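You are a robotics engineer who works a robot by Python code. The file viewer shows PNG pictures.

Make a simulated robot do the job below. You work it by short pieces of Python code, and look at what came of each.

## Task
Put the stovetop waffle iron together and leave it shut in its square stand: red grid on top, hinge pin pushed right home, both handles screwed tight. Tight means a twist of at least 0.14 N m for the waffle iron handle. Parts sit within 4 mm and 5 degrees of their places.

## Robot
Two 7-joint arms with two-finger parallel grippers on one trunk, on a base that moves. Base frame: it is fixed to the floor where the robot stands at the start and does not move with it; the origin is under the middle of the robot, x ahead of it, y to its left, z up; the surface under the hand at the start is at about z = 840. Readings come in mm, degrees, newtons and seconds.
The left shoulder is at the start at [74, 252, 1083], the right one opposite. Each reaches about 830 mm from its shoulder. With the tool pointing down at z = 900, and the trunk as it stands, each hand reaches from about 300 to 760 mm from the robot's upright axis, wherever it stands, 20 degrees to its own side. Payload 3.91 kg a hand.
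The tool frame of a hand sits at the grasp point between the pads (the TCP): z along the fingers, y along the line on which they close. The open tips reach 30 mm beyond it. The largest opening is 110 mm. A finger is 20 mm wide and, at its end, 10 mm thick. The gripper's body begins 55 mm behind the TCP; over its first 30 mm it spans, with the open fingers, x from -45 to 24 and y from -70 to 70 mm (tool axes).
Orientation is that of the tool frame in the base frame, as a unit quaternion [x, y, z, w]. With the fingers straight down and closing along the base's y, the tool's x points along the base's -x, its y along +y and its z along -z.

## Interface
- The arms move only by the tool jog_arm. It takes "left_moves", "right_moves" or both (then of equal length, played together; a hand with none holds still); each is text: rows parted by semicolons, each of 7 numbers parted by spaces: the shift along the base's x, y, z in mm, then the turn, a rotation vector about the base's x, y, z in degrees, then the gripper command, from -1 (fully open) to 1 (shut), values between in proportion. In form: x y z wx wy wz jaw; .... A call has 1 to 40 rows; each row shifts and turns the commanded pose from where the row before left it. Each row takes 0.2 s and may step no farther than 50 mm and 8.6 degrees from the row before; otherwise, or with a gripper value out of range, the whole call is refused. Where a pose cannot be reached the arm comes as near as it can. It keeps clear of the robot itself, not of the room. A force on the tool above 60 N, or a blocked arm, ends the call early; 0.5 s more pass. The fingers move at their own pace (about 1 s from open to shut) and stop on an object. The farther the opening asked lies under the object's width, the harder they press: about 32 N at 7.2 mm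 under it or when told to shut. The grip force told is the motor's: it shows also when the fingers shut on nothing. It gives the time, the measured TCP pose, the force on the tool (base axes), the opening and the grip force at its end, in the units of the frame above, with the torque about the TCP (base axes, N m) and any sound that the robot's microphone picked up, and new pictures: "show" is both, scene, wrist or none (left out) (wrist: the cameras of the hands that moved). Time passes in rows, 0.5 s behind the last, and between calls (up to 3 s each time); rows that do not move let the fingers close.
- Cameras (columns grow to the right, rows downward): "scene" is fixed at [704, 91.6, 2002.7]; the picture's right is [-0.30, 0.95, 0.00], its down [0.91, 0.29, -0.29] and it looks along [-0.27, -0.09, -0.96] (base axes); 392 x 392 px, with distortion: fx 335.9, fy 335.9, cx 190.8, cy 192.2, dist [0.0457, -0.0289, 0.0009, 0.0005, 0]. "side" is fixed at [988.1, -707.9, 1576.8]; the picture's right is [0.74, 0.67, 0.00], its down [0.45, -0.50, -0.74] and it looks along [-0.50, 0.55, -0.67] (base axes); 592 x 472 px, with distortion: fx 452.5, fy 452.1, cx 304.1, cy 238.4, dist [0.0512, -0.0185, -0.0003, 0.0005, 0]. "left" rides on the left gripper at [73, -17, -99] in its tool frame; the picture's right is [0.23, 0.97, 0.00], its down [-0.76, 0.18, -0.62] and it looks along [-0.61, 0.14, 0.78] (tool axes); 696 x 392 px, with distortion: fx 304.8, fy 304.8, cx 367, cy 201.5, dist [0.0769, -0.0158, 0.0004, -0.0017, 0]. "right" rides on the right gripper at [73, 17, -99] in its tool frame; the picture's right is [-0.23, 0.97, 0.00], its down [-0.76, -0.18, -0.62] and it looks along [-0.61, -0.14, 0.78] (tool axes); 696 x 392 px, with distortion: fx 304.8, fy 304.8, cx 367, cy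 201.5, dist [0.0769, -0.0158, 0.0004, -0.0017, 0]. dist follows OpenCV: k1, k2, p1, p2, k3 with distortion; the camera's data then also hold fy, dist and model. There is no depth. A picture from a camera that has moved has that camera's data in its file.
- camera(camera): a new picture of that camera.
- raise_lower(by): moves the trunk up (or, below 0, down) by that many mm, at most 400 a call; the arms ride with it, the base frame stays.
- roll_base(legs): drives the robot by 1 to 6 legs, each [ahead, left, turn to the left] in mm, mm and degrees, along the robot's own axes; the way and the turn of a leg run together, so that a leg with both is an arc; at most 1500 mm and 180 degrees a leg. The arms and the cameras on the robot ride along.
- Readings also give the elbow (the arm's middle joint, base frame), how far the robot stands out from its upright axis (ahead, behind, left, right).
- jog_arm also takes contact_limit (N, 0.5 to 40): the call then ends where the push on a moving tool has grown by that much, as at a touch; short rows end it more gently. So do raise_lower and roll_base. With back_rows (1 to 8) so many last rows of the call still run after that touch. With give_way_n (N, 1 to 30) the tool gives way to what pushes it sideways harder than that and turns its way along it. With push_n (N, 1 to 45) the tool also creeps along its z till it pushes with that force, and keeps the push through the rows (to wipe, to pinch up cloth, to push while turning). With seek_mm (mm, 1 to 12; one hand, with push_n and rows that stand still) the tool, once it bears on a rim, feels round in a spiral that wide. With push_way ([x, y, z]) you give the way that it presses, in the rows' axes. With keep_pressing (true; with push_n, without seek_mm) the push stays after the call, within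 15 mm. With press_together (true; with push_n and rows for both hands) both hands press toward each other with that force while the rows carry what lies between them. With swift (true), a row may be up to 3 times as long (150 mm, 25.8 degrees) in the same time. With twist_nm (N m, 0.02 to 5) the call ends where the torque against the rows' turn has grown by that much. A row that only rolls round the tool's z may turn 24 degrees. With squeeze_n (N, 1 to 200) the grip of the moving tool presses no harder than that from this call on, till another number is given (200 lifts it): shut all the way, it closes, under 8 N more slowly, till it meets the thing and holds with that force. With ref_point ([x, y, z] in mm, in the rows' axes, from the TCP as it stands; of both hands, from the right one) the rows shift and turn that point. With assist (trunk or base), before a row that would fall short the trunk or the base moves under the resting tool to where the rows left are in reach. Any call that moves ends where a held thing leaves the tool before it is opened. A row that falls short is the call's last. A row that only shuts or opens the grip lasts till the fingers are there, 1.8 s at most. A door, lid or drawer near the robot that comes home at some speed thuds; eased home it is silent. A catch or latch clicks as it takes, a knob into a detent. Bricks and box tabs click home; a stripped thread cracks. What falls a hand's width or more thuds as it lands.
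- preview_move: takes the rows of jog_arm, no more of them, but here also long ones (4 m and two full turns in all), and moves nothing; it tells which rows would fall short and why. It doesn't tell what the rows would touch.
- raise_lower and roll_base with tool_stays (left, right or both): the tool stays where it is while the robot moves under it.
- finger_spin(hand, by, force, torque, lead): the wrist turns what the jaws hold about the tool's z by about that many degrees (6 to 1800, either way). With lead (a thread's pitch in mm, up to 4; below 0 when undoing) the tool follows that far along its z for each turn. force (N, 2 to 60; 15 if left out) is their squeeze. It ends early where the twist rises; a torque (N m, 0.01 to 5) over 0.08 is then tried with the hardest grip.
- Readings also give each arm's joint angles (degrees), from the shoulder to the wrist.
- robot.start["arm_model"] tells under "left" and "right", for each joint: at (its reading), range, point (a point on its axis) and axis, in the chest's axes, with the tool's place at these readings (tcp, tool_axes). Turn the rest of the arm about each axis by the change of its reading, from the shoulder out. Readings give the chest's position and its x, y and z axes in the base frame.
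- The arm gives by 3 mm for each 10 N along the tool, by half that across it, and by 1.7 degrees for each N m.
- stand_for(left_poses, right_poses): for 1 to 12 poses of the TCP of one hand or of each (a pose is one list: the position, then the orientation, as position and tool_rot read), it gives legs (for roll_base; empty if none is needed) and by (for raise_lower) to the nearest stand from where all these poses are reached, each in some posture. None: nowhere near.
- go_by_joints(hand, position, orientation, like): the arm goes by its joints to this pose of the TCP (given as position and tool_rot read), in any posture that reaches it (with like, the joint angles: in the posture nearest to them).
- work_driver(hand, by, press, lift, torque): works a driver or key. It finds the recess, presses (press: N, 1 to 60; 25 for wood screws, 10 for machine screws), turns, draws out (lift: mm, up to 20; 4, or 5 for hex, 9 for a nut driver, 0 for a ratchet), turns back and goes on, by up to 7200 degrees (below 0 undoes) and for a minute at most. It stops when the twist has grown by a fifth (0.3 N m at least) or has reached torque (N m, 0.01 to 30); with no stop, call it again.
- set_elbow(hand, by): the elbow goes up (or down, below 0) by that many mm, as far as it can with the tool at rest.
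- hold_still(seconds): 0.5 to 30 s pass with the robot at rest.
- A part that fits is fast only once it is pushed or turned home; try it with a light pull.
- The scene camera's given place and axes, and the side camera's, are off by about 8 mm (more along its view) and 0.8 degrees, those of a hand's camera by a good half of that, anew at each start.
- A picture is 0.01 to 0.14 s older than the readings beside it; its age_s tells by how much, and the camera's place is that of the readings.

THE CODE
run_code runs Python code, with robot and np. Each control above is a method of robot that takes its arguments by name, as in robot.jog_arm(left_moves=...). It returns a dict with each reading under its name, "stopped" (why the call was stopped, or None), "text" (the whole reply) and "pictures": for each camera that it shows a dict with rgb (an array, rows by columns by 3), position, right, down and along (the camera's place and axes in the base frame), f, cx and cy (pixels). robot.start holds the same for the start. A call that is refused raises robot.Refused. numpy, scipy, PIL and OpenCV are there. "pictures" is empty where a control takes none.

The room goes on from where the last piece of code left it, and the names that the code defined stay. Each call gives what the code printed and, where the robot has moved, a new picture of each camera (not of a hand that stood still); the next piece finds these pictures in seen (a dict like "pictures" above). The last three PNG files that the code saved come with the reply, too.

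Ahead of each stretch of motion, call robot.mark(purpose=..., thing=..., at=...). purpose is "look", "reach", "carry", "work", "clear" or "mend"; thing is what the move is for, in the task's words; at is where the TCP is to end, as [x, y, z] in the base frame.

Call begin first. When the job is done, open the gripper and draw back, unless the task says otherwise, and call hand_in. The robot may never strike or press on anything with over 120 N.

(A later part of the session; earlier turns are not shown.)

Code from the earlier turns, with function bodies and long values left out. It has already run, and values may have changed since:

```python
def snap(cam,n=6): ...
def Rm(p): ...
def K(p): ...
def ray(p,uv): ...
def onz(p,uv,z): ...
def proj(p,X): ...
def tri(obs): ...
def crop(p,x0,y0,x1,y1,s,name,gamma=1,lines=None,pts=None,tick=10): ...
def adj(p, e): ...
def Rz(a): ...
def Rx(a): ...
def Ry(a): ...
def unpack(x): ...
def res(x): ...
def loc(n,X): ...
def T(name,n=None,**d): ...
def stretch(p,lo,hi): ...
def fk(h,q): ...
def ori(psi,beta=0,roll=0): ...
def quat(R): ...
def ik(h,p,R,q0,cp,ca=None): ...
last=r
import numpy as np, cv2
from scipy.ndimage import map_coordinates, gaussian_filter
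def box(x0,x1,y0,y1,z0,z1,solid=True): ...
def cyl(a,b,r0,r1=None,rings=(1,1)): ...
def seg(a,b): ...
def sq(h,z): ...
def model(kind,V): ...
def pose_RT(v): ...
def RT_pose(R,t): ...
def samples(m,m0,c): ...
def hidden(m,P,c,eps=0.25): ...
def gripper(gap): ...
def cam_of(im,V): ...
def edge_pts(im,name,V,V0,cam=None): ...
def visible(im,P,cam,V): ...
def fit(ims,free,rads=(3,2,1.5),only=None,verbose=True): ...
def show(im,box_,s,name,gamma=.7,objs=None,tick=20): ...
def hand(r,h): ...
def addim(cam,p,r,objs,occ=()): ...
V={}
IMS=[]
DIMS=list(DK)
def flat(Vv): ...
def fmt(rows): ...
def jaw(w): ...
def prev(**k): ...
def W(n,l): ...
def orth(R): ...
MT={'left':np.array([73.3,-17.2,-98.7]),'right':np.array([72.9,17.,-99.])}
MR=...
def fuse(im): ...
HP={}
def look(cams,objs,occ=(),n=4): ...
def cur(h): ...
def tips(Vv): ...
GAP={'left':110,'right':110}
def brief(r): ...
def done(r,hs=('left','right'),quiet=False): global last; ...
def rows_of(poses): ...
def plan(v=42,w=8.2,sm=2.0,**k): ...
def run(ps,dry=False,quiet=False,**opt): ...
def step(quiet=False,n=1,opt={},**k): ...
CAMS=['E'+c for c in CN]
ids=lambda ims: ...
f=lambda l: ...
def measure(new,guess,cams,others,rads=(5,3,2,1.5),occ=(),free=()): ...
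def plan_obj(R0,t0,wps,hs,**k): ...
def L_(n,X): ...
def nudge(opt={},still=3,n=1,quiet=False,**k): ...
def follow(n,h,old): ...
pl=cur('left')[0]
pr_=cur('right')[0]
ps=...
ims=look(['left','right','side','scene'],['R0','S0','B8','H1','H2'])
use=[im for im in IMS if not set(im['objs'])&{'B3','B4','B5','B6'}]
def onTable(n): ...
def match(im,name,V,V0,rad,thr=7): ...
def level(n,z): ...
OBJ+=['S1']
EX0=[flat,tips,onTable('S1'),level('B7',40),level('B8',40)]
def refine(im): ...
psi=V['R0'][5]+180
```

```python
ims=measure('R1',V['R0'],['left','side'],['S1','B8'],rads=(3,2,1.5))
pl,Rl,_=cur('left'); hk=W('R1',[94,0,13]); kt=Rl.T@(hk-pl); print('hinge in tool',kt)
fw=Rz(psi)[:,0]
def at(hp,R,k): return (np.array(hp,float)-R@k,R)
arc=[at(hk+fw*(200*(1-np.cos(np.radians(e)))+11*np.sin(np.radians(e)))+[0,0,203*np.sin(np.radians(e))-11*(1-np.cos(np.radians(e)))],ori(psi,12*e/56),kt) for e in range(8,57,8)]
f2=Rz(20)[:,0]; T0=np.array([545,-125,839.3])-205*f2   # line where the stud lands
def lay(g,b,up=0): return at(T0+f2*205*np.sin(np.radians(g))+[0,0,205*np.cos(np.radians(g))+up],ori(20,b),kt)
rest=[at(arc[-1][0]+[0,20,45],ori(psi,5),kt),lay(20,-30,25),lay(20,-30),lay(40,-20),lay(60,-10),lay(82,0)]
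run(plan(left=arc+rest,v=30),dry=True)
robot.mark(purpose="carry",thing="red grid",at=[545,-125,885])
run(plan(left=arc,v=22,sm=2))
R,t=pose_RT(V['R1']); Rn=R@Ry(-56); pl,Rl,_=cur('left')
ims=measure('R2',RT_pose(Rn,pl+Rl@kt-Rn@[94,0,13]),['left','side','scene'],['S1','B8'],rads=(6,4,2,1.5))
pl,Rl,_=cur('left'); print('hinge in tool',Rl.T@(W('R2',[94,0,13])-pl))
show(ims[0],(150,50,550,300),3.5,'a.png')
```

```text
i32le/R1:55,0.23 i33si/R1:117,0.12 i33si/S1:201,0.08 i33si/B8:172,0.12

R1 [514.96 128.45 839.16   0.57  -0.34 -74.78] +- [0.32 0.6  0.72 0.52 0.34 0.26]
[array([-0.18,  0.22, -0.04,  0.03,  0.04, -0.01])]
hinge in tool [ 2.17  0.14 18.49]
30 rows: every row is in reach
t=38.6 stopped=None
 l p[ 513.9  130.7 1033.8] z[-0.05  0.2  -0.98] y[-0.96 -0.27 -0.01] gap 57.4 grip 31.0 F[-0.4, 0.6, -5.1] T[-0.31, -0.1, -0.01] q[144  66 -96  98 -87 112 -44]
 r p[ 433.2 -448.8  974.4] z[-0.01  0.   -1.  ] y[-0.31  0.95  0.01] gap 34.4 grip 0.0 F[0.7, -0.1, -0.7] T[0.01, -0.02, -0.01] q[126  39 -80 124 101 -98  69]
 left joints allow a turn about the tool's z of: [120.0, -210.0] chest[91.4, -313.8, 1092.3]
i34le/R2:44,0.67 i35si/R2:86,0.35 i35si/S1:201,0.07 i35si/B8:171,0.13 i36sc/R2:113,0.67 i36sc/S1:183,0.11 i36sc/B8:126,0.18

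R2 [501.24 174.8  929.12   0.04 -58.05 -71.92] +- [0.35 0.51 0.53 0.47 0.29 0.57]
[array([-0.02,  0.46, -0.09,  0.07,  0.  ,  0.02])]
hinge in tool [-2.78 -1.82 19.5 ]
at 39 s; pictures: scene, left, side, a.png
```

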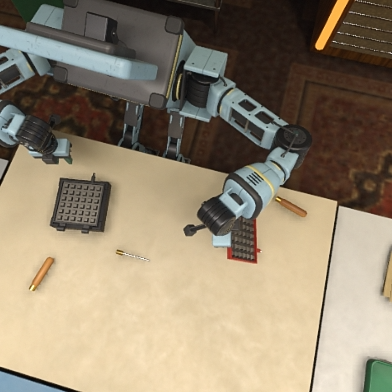

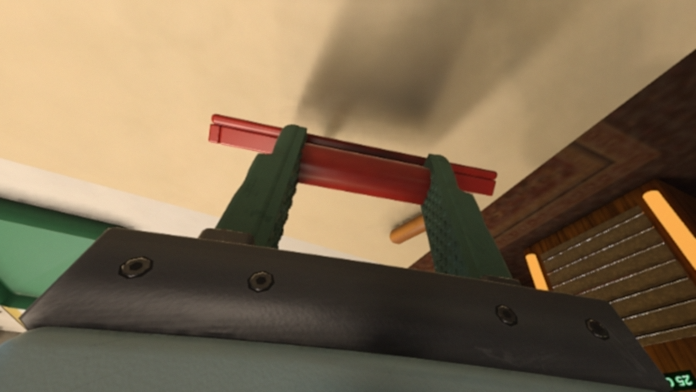

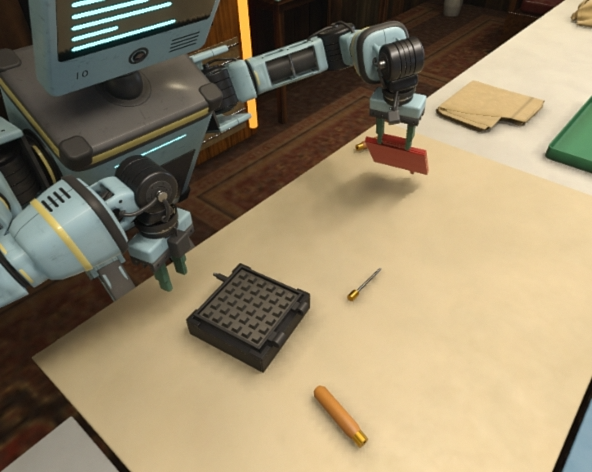

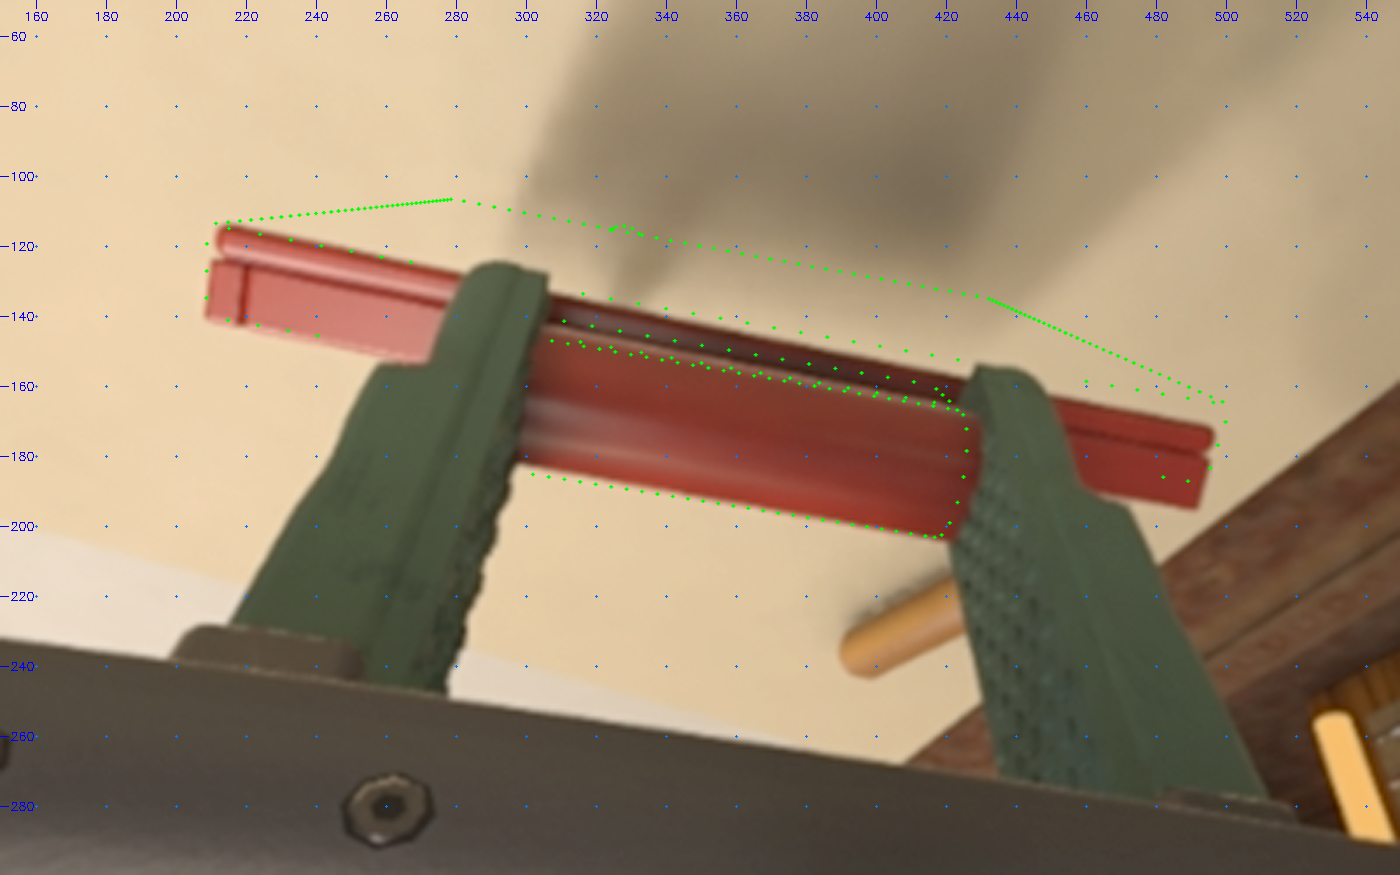

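```python
R,t=pose_RT(V['R0']); Rn=R@Ry(-45); V['R2']=RT_pose(Rn,pl+Rl@[-2,0,18]-Rn@[94,0,13])
fit(ims,['R2']+ids(ims),rads=(6,4,4,2,1.5))
refine(ims[0]); pl,Rl,_=cur('left'); kt=Rl.T@(W('R2',[94,0,13])-pl); print('hinge in tool',kt,'stud',W('R2',[-111,30,6.3]))
show(ims[0],(150,50,550,300),3.5,'a.png'); show(ims[1],(340,100,450,200),8,'b.png')
CP=np.array(last['chest position'])
rho=90+V['R2'][4]-12; print(rho)
for PS,HE in ((20,[545,-125]),(35,[520,-105])):
    f2=Rz(PS)[:,0]; T0=np.array(HE+[839.3])-205*f2
    def lay(g,b,up=0): return at(T0+f2*205*np.sin(np.radians(g))+[0,0,205*np.cos(np.radians(g))+up],ori(PS,b),kt)
    rest=[at(W('R2',[94,0,13])+[-15,-60,52],ori(psi-15,-8),kt),lay(22,-22-rho,30),lay(22,-22-rho),lay(40,-50),lay(60,-45),lay(86,-40)]
    run(plan(left=rest,v=30),dry=True)
    q=np.array(last['left_joint angles'])
    for p,R in rest:
        q,e,pts=ik('left',p,R,q,CP); print(p,q.round(),round(e,1),pts[3].round(),pts[5].round())
```

```text
i34le/R2:79,0.29 i35si/R2:180,0.19 i35si/S1:201,0.07 i35si/B8:171,0.13 i36sc/R2:120,0.33 i36sc/S1:183,0.11 i36sc/B8:126,0.18

R2 [499.12 184.1  937.22   0.75 -49.92 -75.18] +- [0.26 0.39 0.39 0.28 0.14 0.33]
hinge in tool [-0.35  0.64 17.03] stud [508.45 265.8  856.6 ]
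28.08374656453426
24 rows: every row is in reach
[ 497.52   77.19 1086.42] [146.  67. -88.  98. -69. 108. -54.] 0.0 [ 248.  234. 1149.] [ 497.  104. 1275.]
[ 436.81 -165.06 1070.57] [125.  37. -77.  94. -33. 109. -86.] 0.0 [ 389.  117. 1109.] [ 574. -115. 1192.]
[ 436.81 -165.06 1040.57] [122.  38. -78.  95. -36. 108. -88.] 0.0 [ 387.  121. 1095.] [ 574. -115. 1162.]
[ 488.46 -146.26 1007.55] [120.  35. -80.  83. -42. 113. -98.] 0.0 [ 397.  106. 1082.] [ 625.  -96. 1130.]
[ 530.5  -130.96  954.09] [ 118.   32.  -83.   73.  -52.  113. -109.] 0.0 [ 404.   92. 1069.] [ 657.  -85. 1088.]
[ 554.79 -122.12  866.87] [ 112.   30.  -87.   67.  -62.  107. -119.] 0.0 [ 407.   80. 1038.] [ 670.  -80. 1012.]
23 rows: every row is in reach
[ 497.52   77.19 1086.42] [146.  67. -88.  98. -69. 108. -54.] 0.0 [ 248.  234. 1149.] [ 497.  104. 1275.]
[ 425.87 -171.7  1070.57] [126.  44. -77. 101. -33.  97. -76.] 0.0 [ 365.  149. 1110.] [ 545.  -88. 1192.]
[ 425.87 -171.7  1040.57] [123.  45. -79. 103. -35.  95. -79.] 0.0 [ 364.  153. 1097.] [ 545.  -88. 1162.]
[ 470.89 -140.17 1007.55] [120.  44. -81.  93. -39. 101. -87.] 0.0 [ 366.  150. 1083.] [ 590.  -57. 1130.]
[ 507.54 -114.51  954.09] [117.  43. -84.  86. -48. 102. -97.] 0.0 [ 370.  145. 1069.] [ 618.  -37. 1088.]
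[528.71 -99.69 866.87] [ 112.   42.  -88.   81.  -58.   97. -105.] 0.0 [ 372.  139. 1041.] [ 629.  -30. 1012.]
at 39 s; pictures: scene, side, a.png, b.png
```

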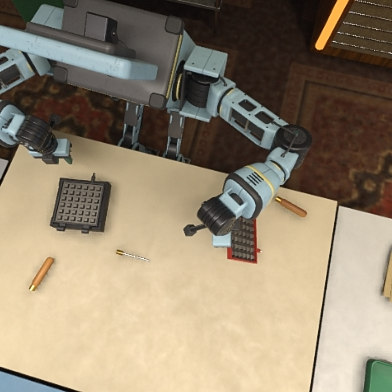

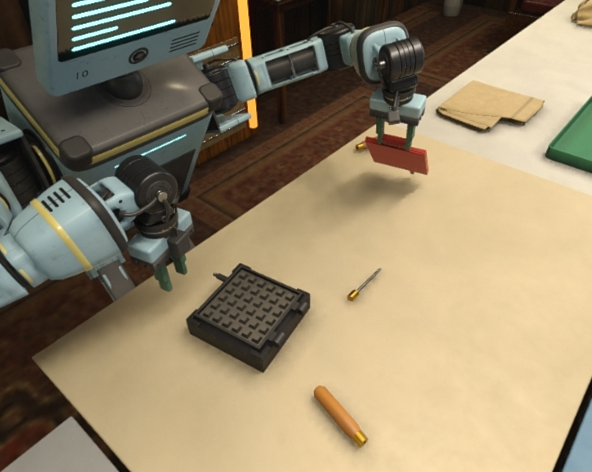

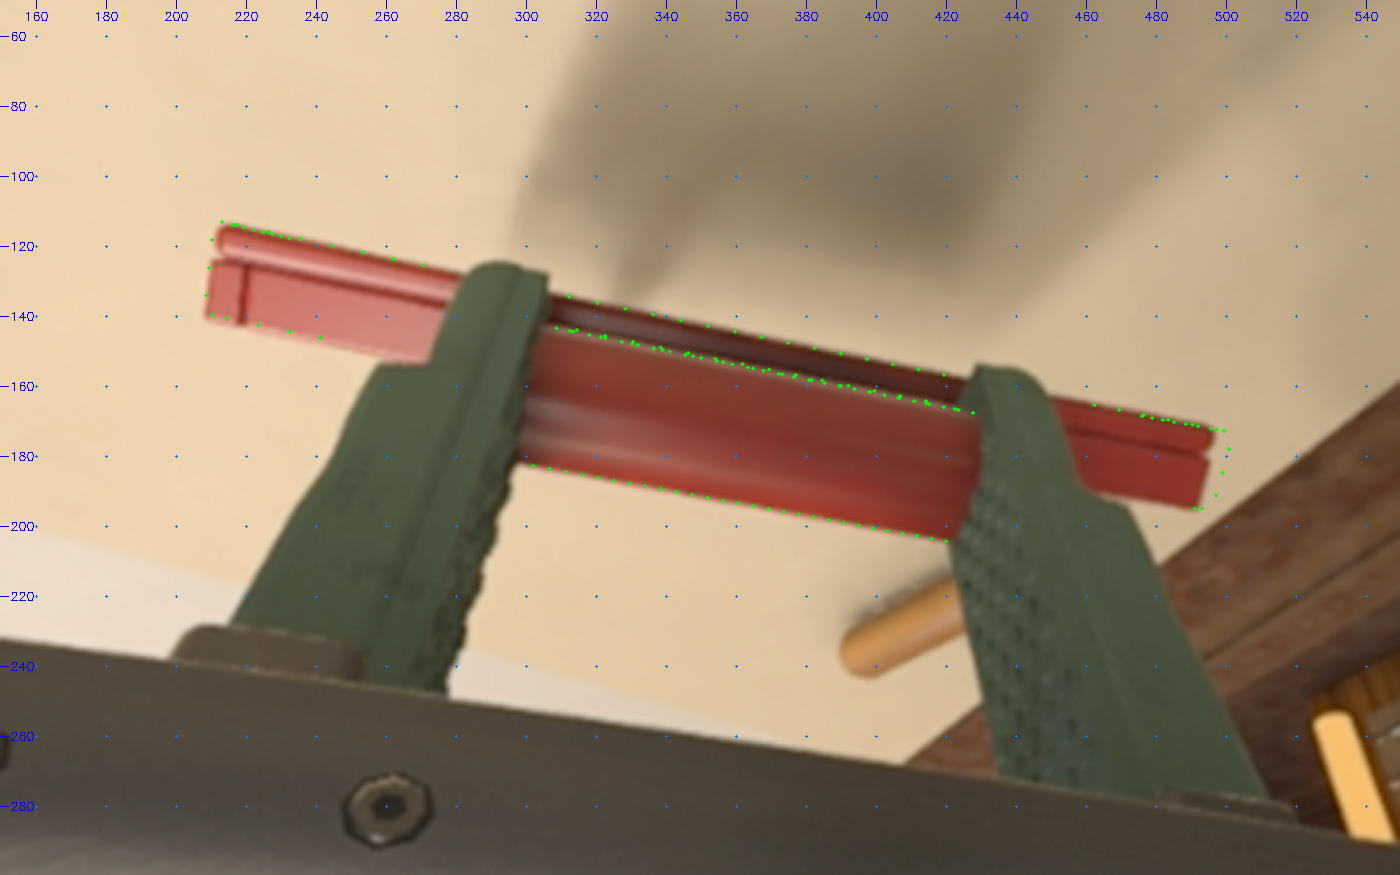

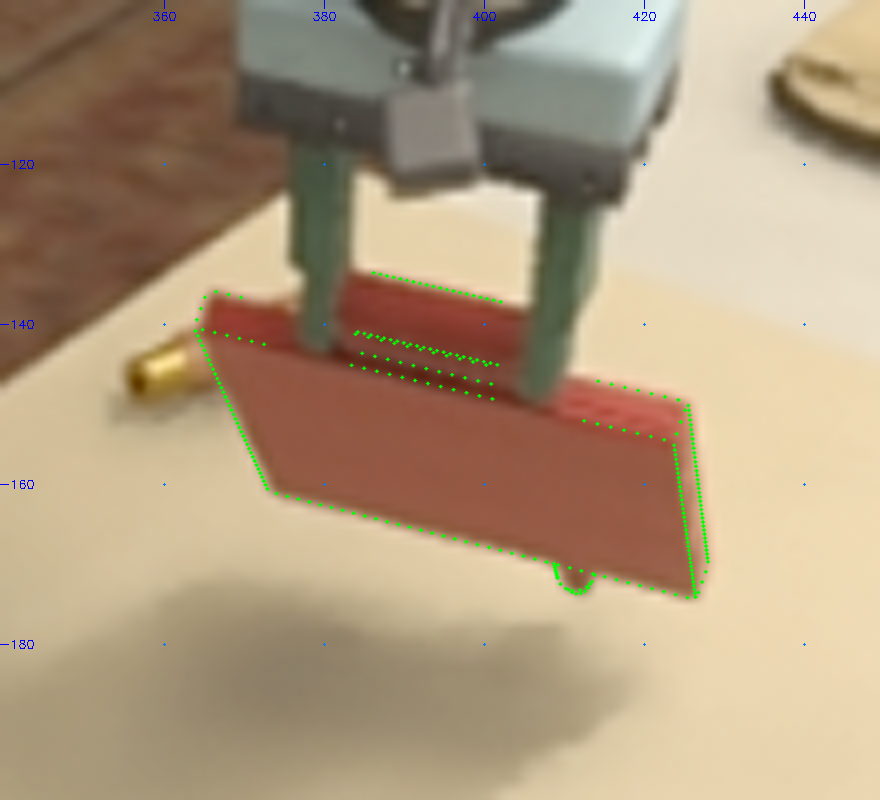

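```python
PS=27; f2=Rz(PS)[:,0]; T0=np.array([538,-120,839.3])-205*f2
ps=plan(left=[at(W('R2',[94,0,13])+[0,-25,40],ori(psi-6,4),kt),at([470,-10,1078],ori(72,-20),kt),lay(20,-20-rho,32),lay(28,-28-rho,14)],v=30,w=7,sm=3)
run(ps,dry=True); run(ps)
pl,Rl,_=cur('left'); Rn=Rz(PS+180)@Ry(-118)
ims=measure('R3',RT_pose(Rn,pl+Rl@kt-Rn@[94,0,13]),['left','side','right'],['S1','B8'],rads=(6,4,2,1.5))
pl,Rl,_=cur('left'); kt=Rl.T@(W('R3',[94,0,13])-pl); print('hinge in tool',kt,'stud',W('R3',[-111,30,6.3]))
show(ims[0],(150,50,550,300),3.5,'a.png'); show(ims[1],(200,120,360,290),6,'b.png')
```

```text
19 rows: every row is in reach
t=43.3 stopped=None
 l p[ 455.2 -165.4 1045.4] z[-0.74 -0.37 -0.56] y[-0.45  0.89  0.  ] gap 58.2 grip 32.6 F[-0.2, 0.0, -6.4] T[0.19, -0.35, -0.01] q[123  39 -82  90 -31 105 -88]
 r p[ 433.2 -449.1  974.3] z[-0.01  0.   -1.  ] y[-0.31  0.95  0.01] gap 34.4 grip 0.0 F[-0.6, -0.2, -0.1] T[0.0, 0.04, 0.02] q[126  39 -80 124 101 -98  69]
 left joints allow a turn about the tool's z of: [90.0, -300.0] chest[91.3, -315.4, 1093.9]
i37le/R3:162,0.08 i37le/S1:72,0.13 i37le/B8:102,0.15 i38si/R3:46,0.72 i38si/S1:203,0.08 i38si/B8:172,0.12 i39ri/R3:12,0.30 i39ri/S1:112,0.13 i39ri/B8:88,0.14

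R3 [ 392.66 -198.83  956.23  176.35  -61.73   30.85] +- [0.21 0.21 0.29 0.34 0.08 0.38]
[array([-0.43,  0.61,  0.11,  0.17,  0.11, -0.02]), array([-0.14, -0.53, -0.22, -0.14,  0.  ,  0.01])]
hinge in tool [-1.55  1.58 19.14] stud [ 366.4  -249.85  856.39]
at 43 s; pictures: scene, left, side, a.png, b.png
```

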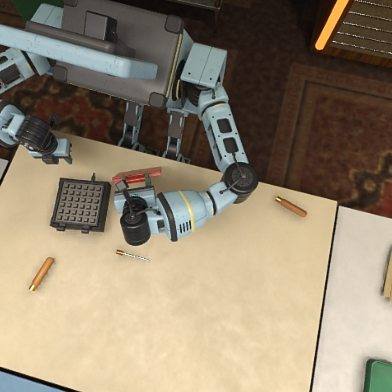

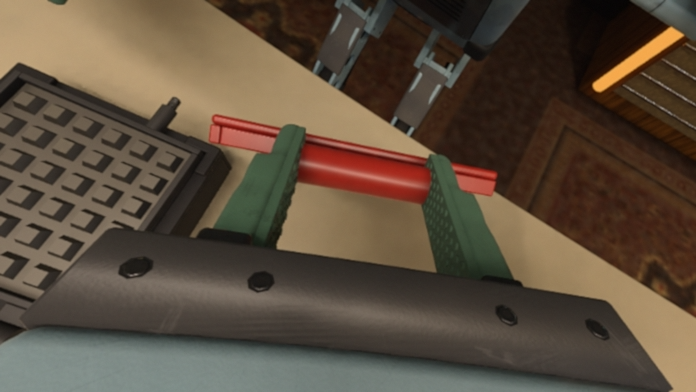

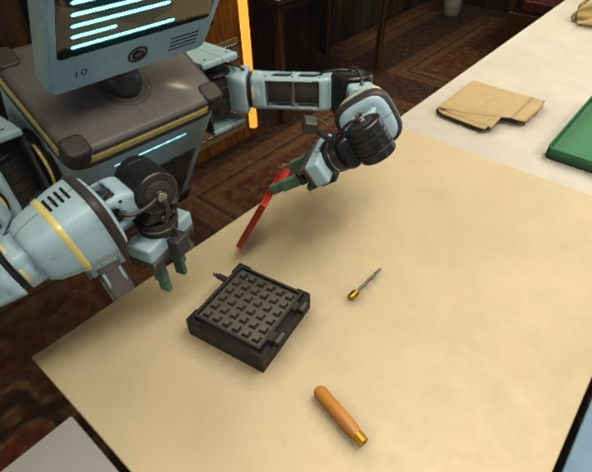

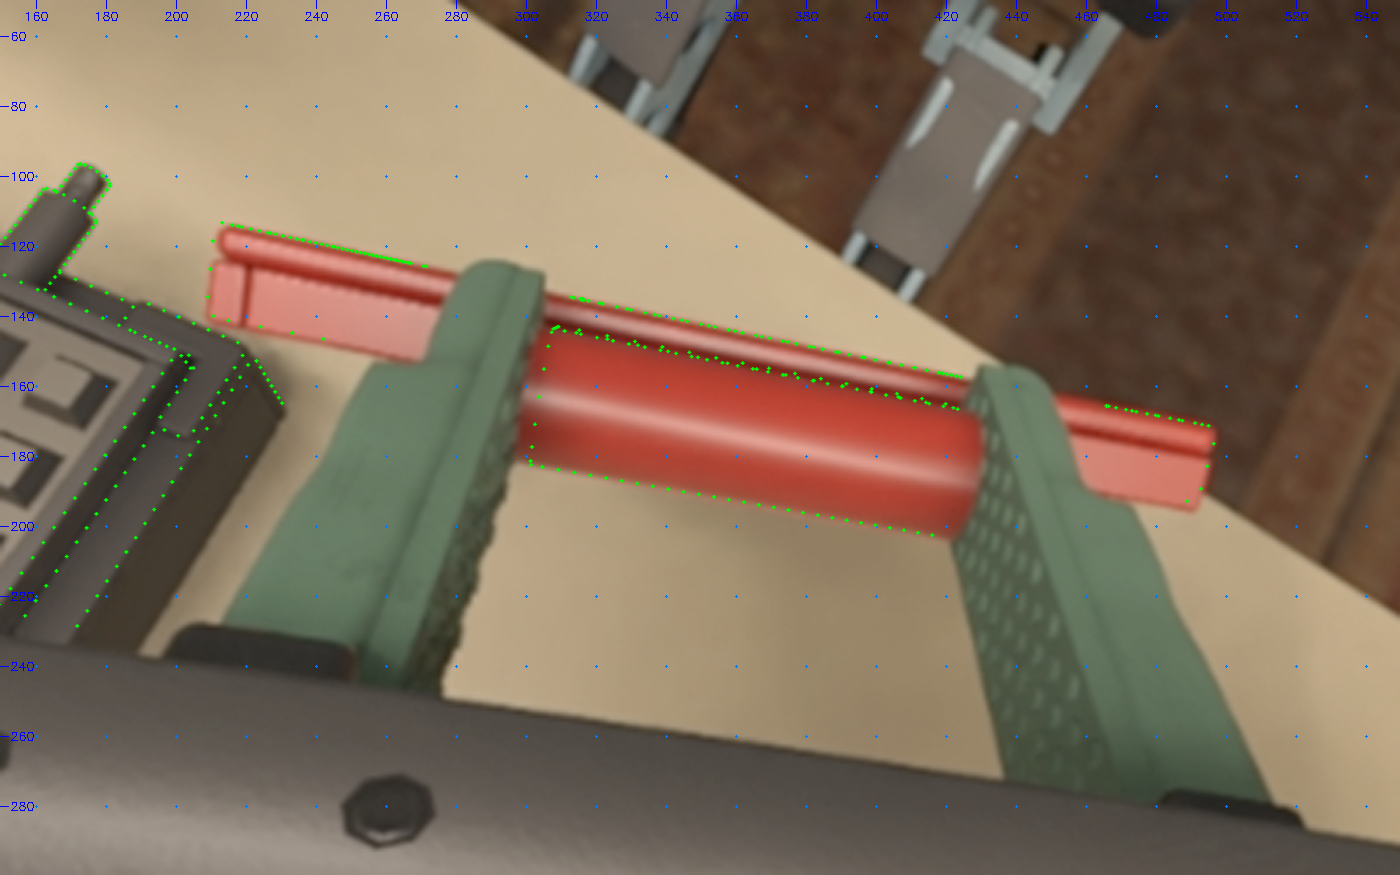

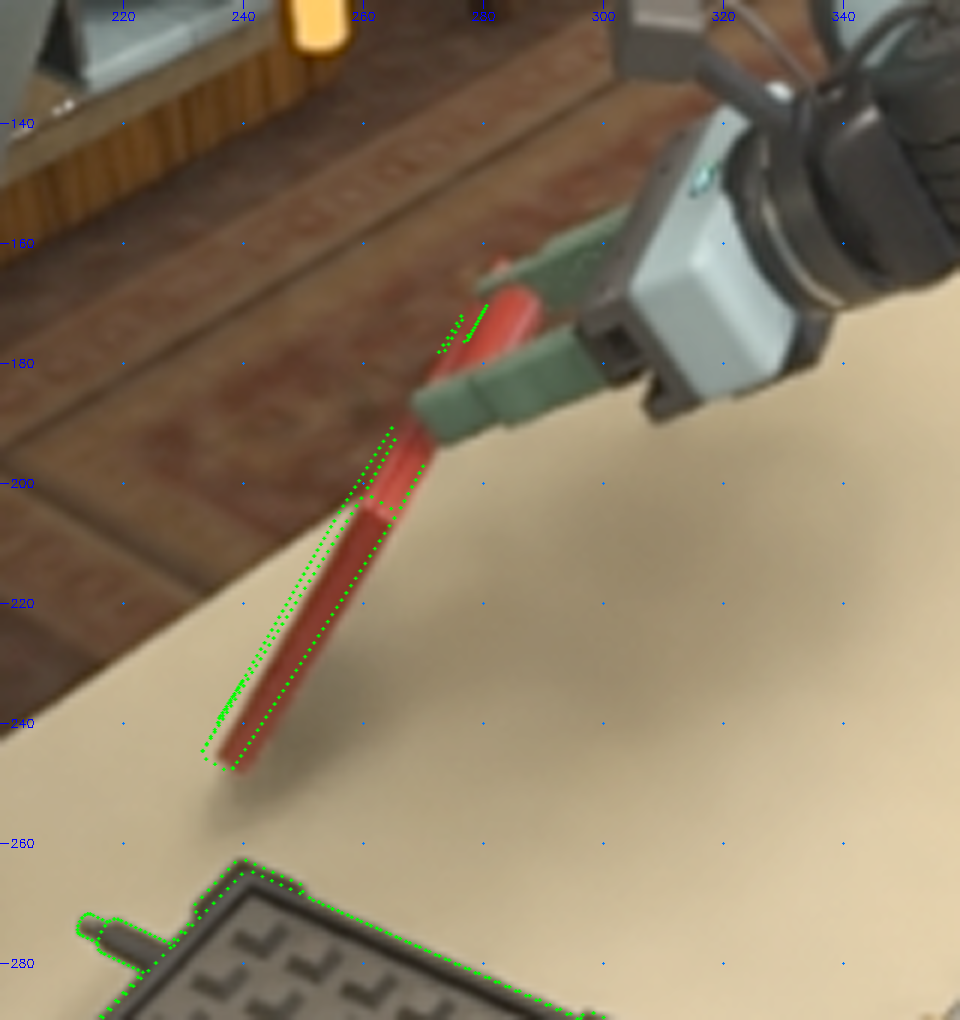

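```python
kt=np.array([-1,0,18.]); hp=pl+Rl@kt
def hz_(g): g=np.radians(g); return max((94-x)*np.cos(g)+(z-13)*np.sin(g) for x,z in((-111,10.2),(-100,12.6),(-75,13)))
def hf_(g): g=np.radians(g); return 205*np.sin(g)+2.8*np.cos(g)
T0=hp-f2*hf_(28); T0[2]=839.3
wp=[at(T0+f2*hf_(g)+[0,0,hz_(g)+(g-28)/56*1.5],ori(PS,-56+(g-28)/56*12),kt) for g in (28,36,44,52,60,68,76,84)]
run(plan(left=wp,v=18,sm=2.5))
pl,Rl,_=cur('left'); Rn=Rz(PS+180)@Ry(-174)
ims=measure('R4',RT_pose(Rn,pl+Rl@(kt+[-3,0,1])-Rn@[94,0,13]),['left','side','right'],['S1','B8'],rads=(8,6,4,2,1.5))
pl,Rl,_=cur('left'); kt=Rl.T@(W('R4',[94,0,13])-pl); print('hinge in tool',kt,W('R4',[94,0,13]),'stud',W('R4',[-111,30,6.3]))
show(ims[0],(150,0,550,250),3.5,'a.png'); show(ims[1],(220,170,380,290),6,'b.png')
```

```text
t=46.7 stopped=None
 l p[ 544.3 -117.4  875.4] z[-0.63 -0.33 -0.71] y[-0.46  0.89 -0.  ] gap 58.1 grip 32.2 F[0.5, 0.6, -1.4] T[-0.25, 0.14, 0.01] q[ 113   34  -89   69  -54  105 -114]
 r p[ 433.2 -448.9  974.3] z[-0.01  0.   -1.  ] y[-0.31  0.95  0.01] gap 34.4 grip 0.1 F[0.4, -0.5, -0.3] T[0.02, -0.02, -0.01] q[126  39 -80 124 101 -99  69]
 left joints allow a turn about the tool's z of: [60.0, -310.0] chest[92.3, -315.1, 1090.8]
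i40le/R4:140,0.27 i40le/S1:13,0.21 i41si/R4:213,0.16 i41si/S1:202,0.08 i41si/B8:169,0.11 i42ri/R4:73,0.17 i42ri/S1:115,0.15 i42ri/B8:88,0.17

R4 [ 448.79 -167.32  860.16  179.66   -6.17   26.96] +- [0.28 0.19 0.23 0.19 0.19 0.14]
[array([-0.26,  0.8 , -0.39,  0.06,  0.08, -0.1 ]), array([-0.25, -0.56, -0.21, -0.13, -0.  ,  0.05])]
hinge in tool [-3.56 -0.3  22.65] [ 533.37 -124.39  857.33] stud [ 364.63 -243.83  842.15]
at 47 s; pictures: scene, left, side, a.png, b.png
```

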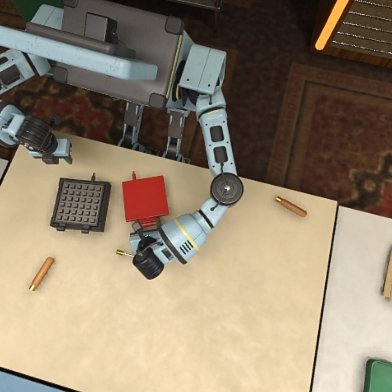

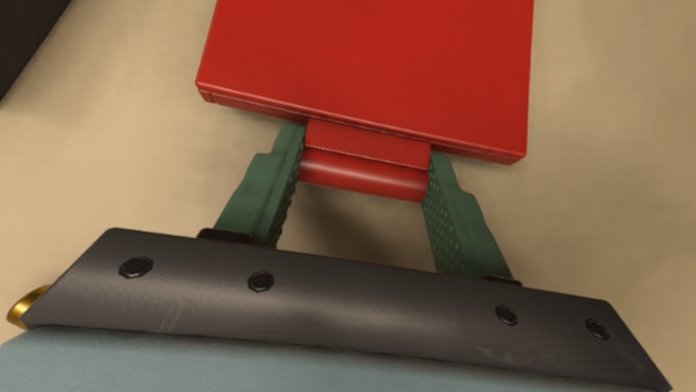

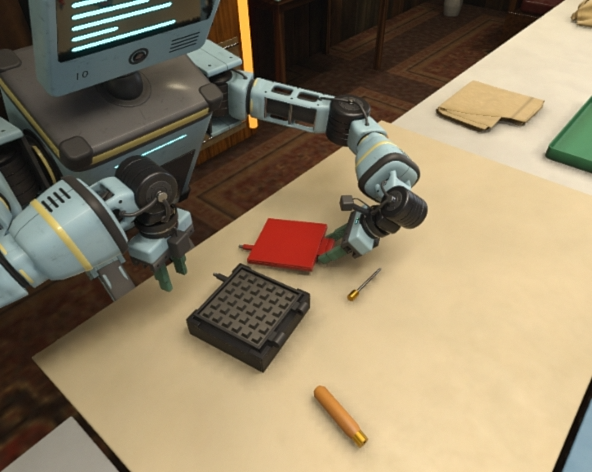

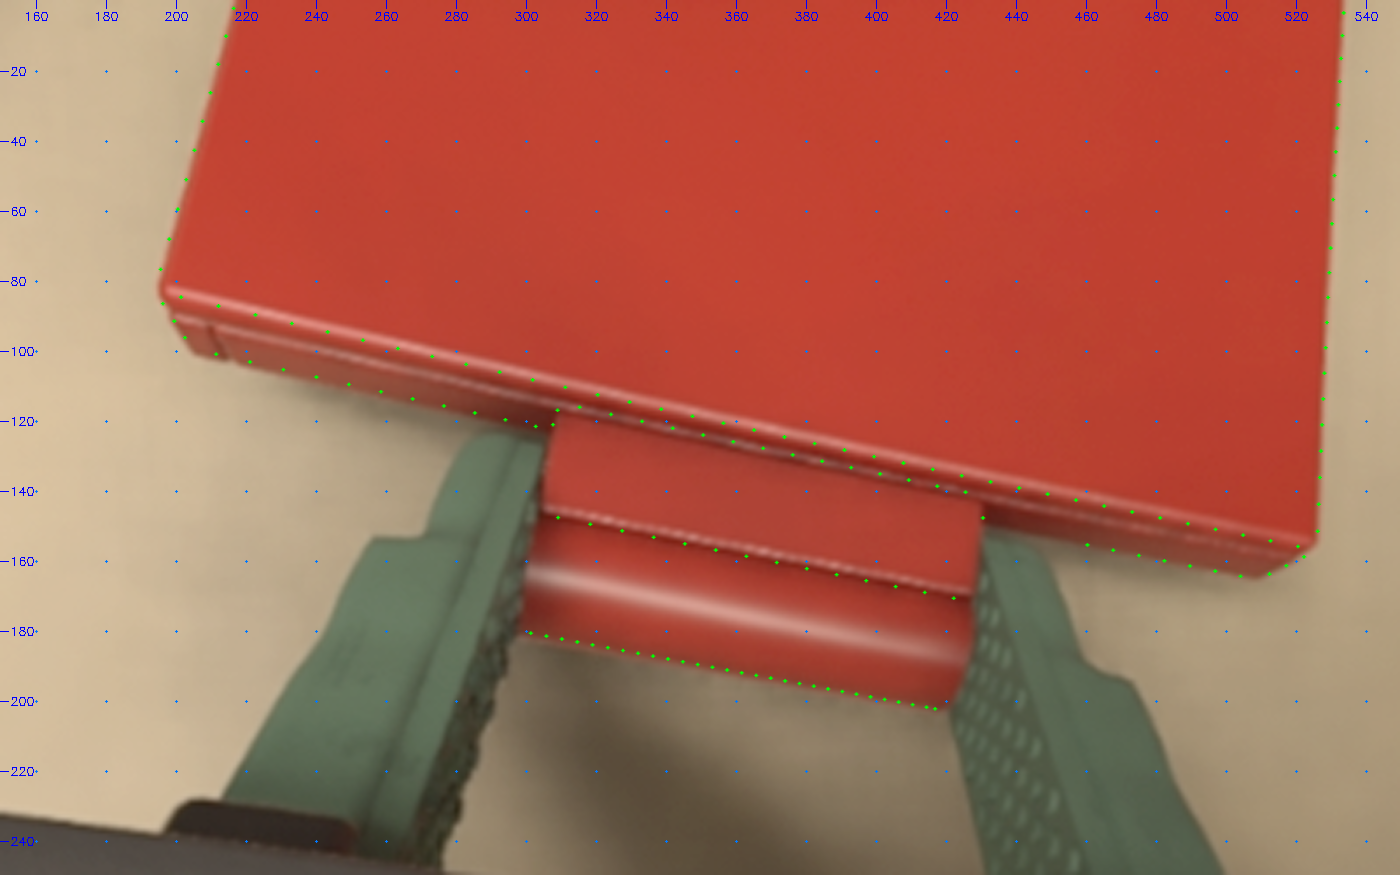

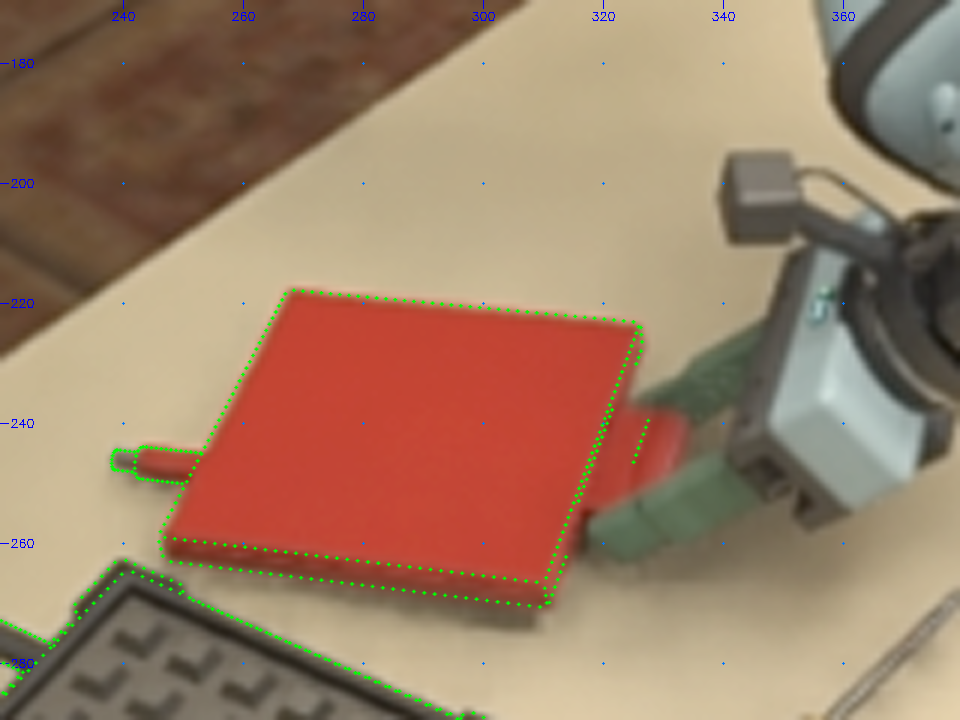

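```python
done(robot.jog_arm(left_moves=fmt([[0,0,-3.5,0,0,0,1],[0,0,-2.7,0,0,0,1],[0,0,0,0,0,0,1],[0,0,0,0,0,0,jaw(74)]])),quiet=True); GAP['left']=74
V['R5']=V['R4'].copy(); V['R5'][2:5]=[839.3+13+3.9,180,-3]
pl,Rl,_=cur('left'); tp=pl+Rl@[0,0,30]; g=W('R5',[107,0,13]); g[2]=839.3+8
robot.mark(purpose="reach",thing="red grid",at=list(W('R5',[-88.5,30,-20]).round()))
k30=np.array([0,0,30.])
ps=plan(left=[at((tp+g)/2+[0,0,1.5],ori(PS,-22),k30),at(g,ori(PS),k30)],right=[(W('R5',[-88.5,50,-105]),ori(PS),30),(W('R5',[-88.5,30,-42]),None)],v=36)
run(ps,dry=True); run(ps)
ims=measure('R5',V['R5'],['left','side','right'],['S1','B8'],rads=(6,4,2,1.5))
show(ims[0],(150,0,550,250),3.5,'a.png'); show(ims[2],(150,50,550,300),3.5,'b.png')
```

```text
11 rows: every row is in reach
t=50.4 stopped=None
 l p[ 544.6 -117.8  876.3] z[ 0.  0. -1.] y[-0.45  0.89  0.  ] gap 73.6 grip 0.1 F[0.2, -0.4, 0.2] T[-0.01, -0.02, 0.02] q[123  42 -96 104 -90  86 -90]
 r p[ 379.6 -234.3  891.6] z[ 0.  0. -1.] y[-0.46  0.89 -0.  ] gap 31.7 grip 0.1 F[-0.6, -0.1, 0.8] T[-0.02, -0.01, 0.0] q[122   0 -90 107  90 -90  80]
 left joints allow a turn about the tool's z of: [80.0, -260.0]
 right joints allow a turn about the tool's z of: [90.0, -250.0] chest[92.0, -315.1, 1090.5]
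i43le/R5:81,0.18 i44si/R5:155,0.09 i44si/S1:202,0.08 i44si/B8:171,0.12 i45ri/R5:73,0.16 i45ri/S1:49,0.24 i45ri/B8:55,0.29

R5 [ 451.14 -166.42  855.95  179.95   -2.65   26.97] +- [0.21 0.21 0.22 0.17 0.16 0.1 ]
[array([-0.4 ,  0.33, -0.12, -0.02,  0.05, -0.  ]), array([-0.16, -0.46, -0.06, -0.09, -0.  ,  0.11])]
at 50 s; pictures: scene, right, left, side, a.png, b.png
```

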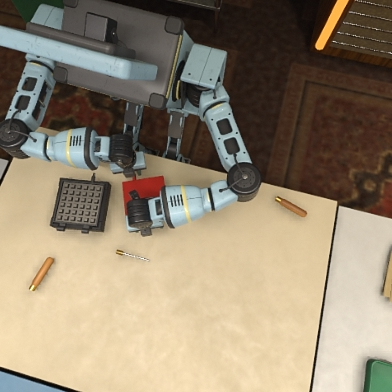

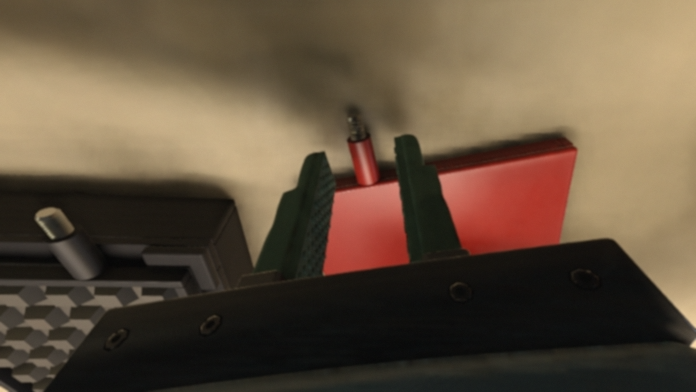

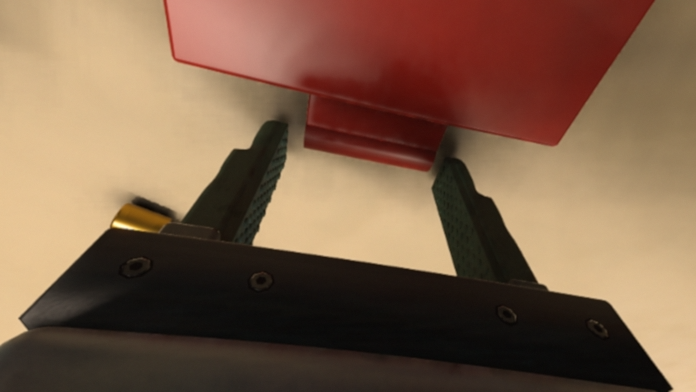

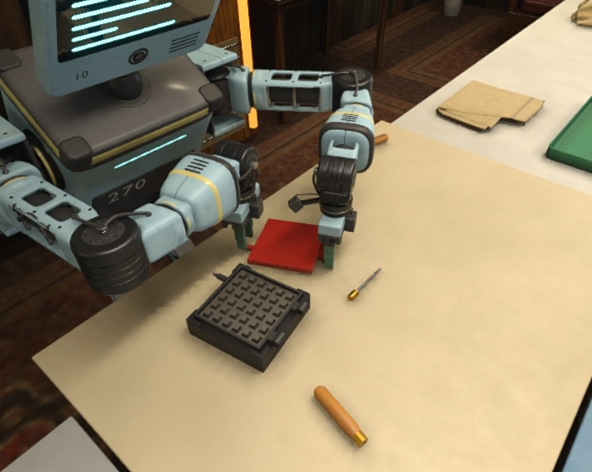

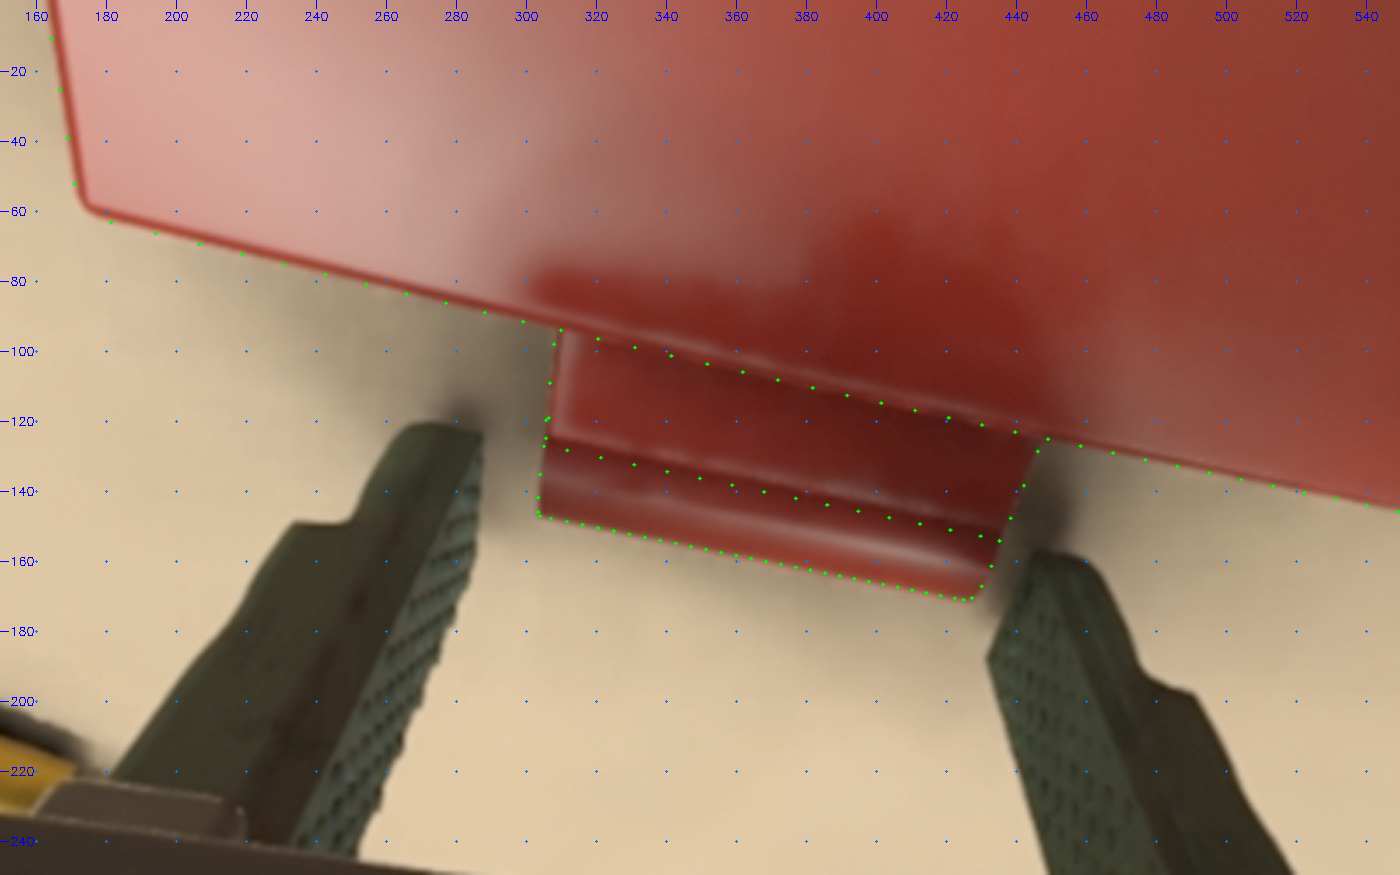

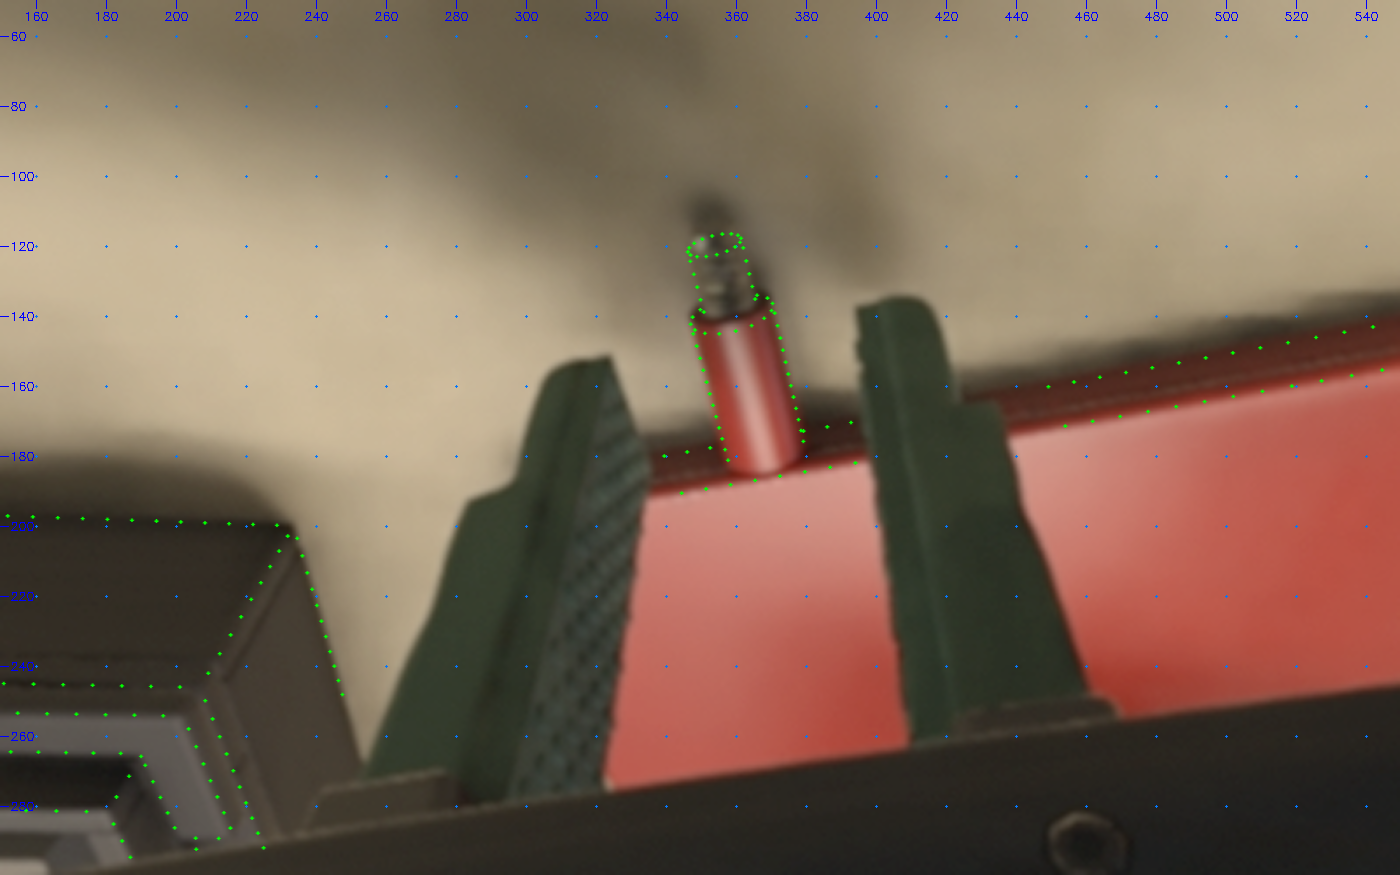

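```python
gl=W('R5',[106.3,0,13]); gl[2]=872; gr=W('R5',[-94.5,30,6.3]); gr[2]=871.3
run(plan(left=[(gl,ori(V['R5'][5]),68)],right=[(gr,ori(V['R5'][5]),24)],v=20,sm=1),contact_limit=6)
if not last['stopped']: step(left=[0],right=[0])
ims=measure('R6',V['R5'],['left','side','right'],['S1','B8'],rads=(4,2,1.5))
for h in('left','right'):
    p,R,g=cur(h); print(h,[L_('R6',p+R@np.array([sx*10,0,30.5])) for sx in(-1,1)])
```

```text
t=51.6 stopped=None
 l p[ 546.  -117.6  872.1] z[ 0.  0. -1.] y[-0.45  0.89  0.  ] gap 67.7 grip 0.0 F[0.2, -0.2, -0.1] T[-0.02, 0.02, 0.0] q[123  42 -96 104 -90  85 -91]
 r p[ 378.6 -237.2  873.3] z[ 0.  0. -1.] y[-0.45  0.89 -0.  ] gap 23.5 grip 0.1 F[-0.7, -0.4, -0.3] T[0.02, -0.03, 0.03] q[120   1 -92 108  88 -88  81]
 left joints allow a turn about the tool's z of: [80.0, -260.0]
 right joints allow a turn about the tool's z of: [90.0, -250.0] chest[92.2, -315.3, 1090.5]
t=52.6 stopped=None
 l p[ 546.2 -117.4  872.2] z[-0.01  0.   -1.  ] y[-0.45  0.89  0.01] gap 57.7 grip 31.8 F[1.4, -0.4, -0.1] T[-0.03, 0.0, -0.03] q[123  42 -96 104 -89  86 -91]
 r p[ 378.5 -237.   873.3] z[ 0.  0. -1.] y[-0.45  0.89 -0.  ] gap 12.6 grip 32.0 F[-0.5, 0.6, -0.3] T[0.06, 0.02, 0.02] q[120   1 -92 108  88 -88  81]
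 left_mean force: [0.09, 0.04, 0.16]
 right_mean force: [-0.21, 0.22, 0.31]
 left joints allow a turn about the tool's z of: [80.0, -260.0]
 right joints allow a turn about the tool's z of: [90.0, -250.0] chest[92.1, -315.2, 1090.5]
i46le/R6:79,0.13 i47si/R6:160,0.09 i47si/S1:202,0.08 i47si/B8:169,0.12 i48ri/R6:54,0.19 i48ri/S1:36,0.13 i48ri/B8:35,0.90

R6 [ 450.73 -167.03  855.9   179.92   -2.79   26.95] +- [0.21 0.22 0.23 0.17 0.16 0.1 ]
[array([-0.43,  0.62,  0.15,  0.05,  0.06,  0.03]), array([-0.02, -0.32, -0.1 , -0.05, -0.01,  0.08])]
left [array([117.12,  -0.15,  19.36]), array([97.15, -0.1 , 18.34])]
right [array([-86.29,  30.04,   9.27]), array([-106.27,   30.02,    8.28])]
at 53 s; pictures: scene, right, left, side
```

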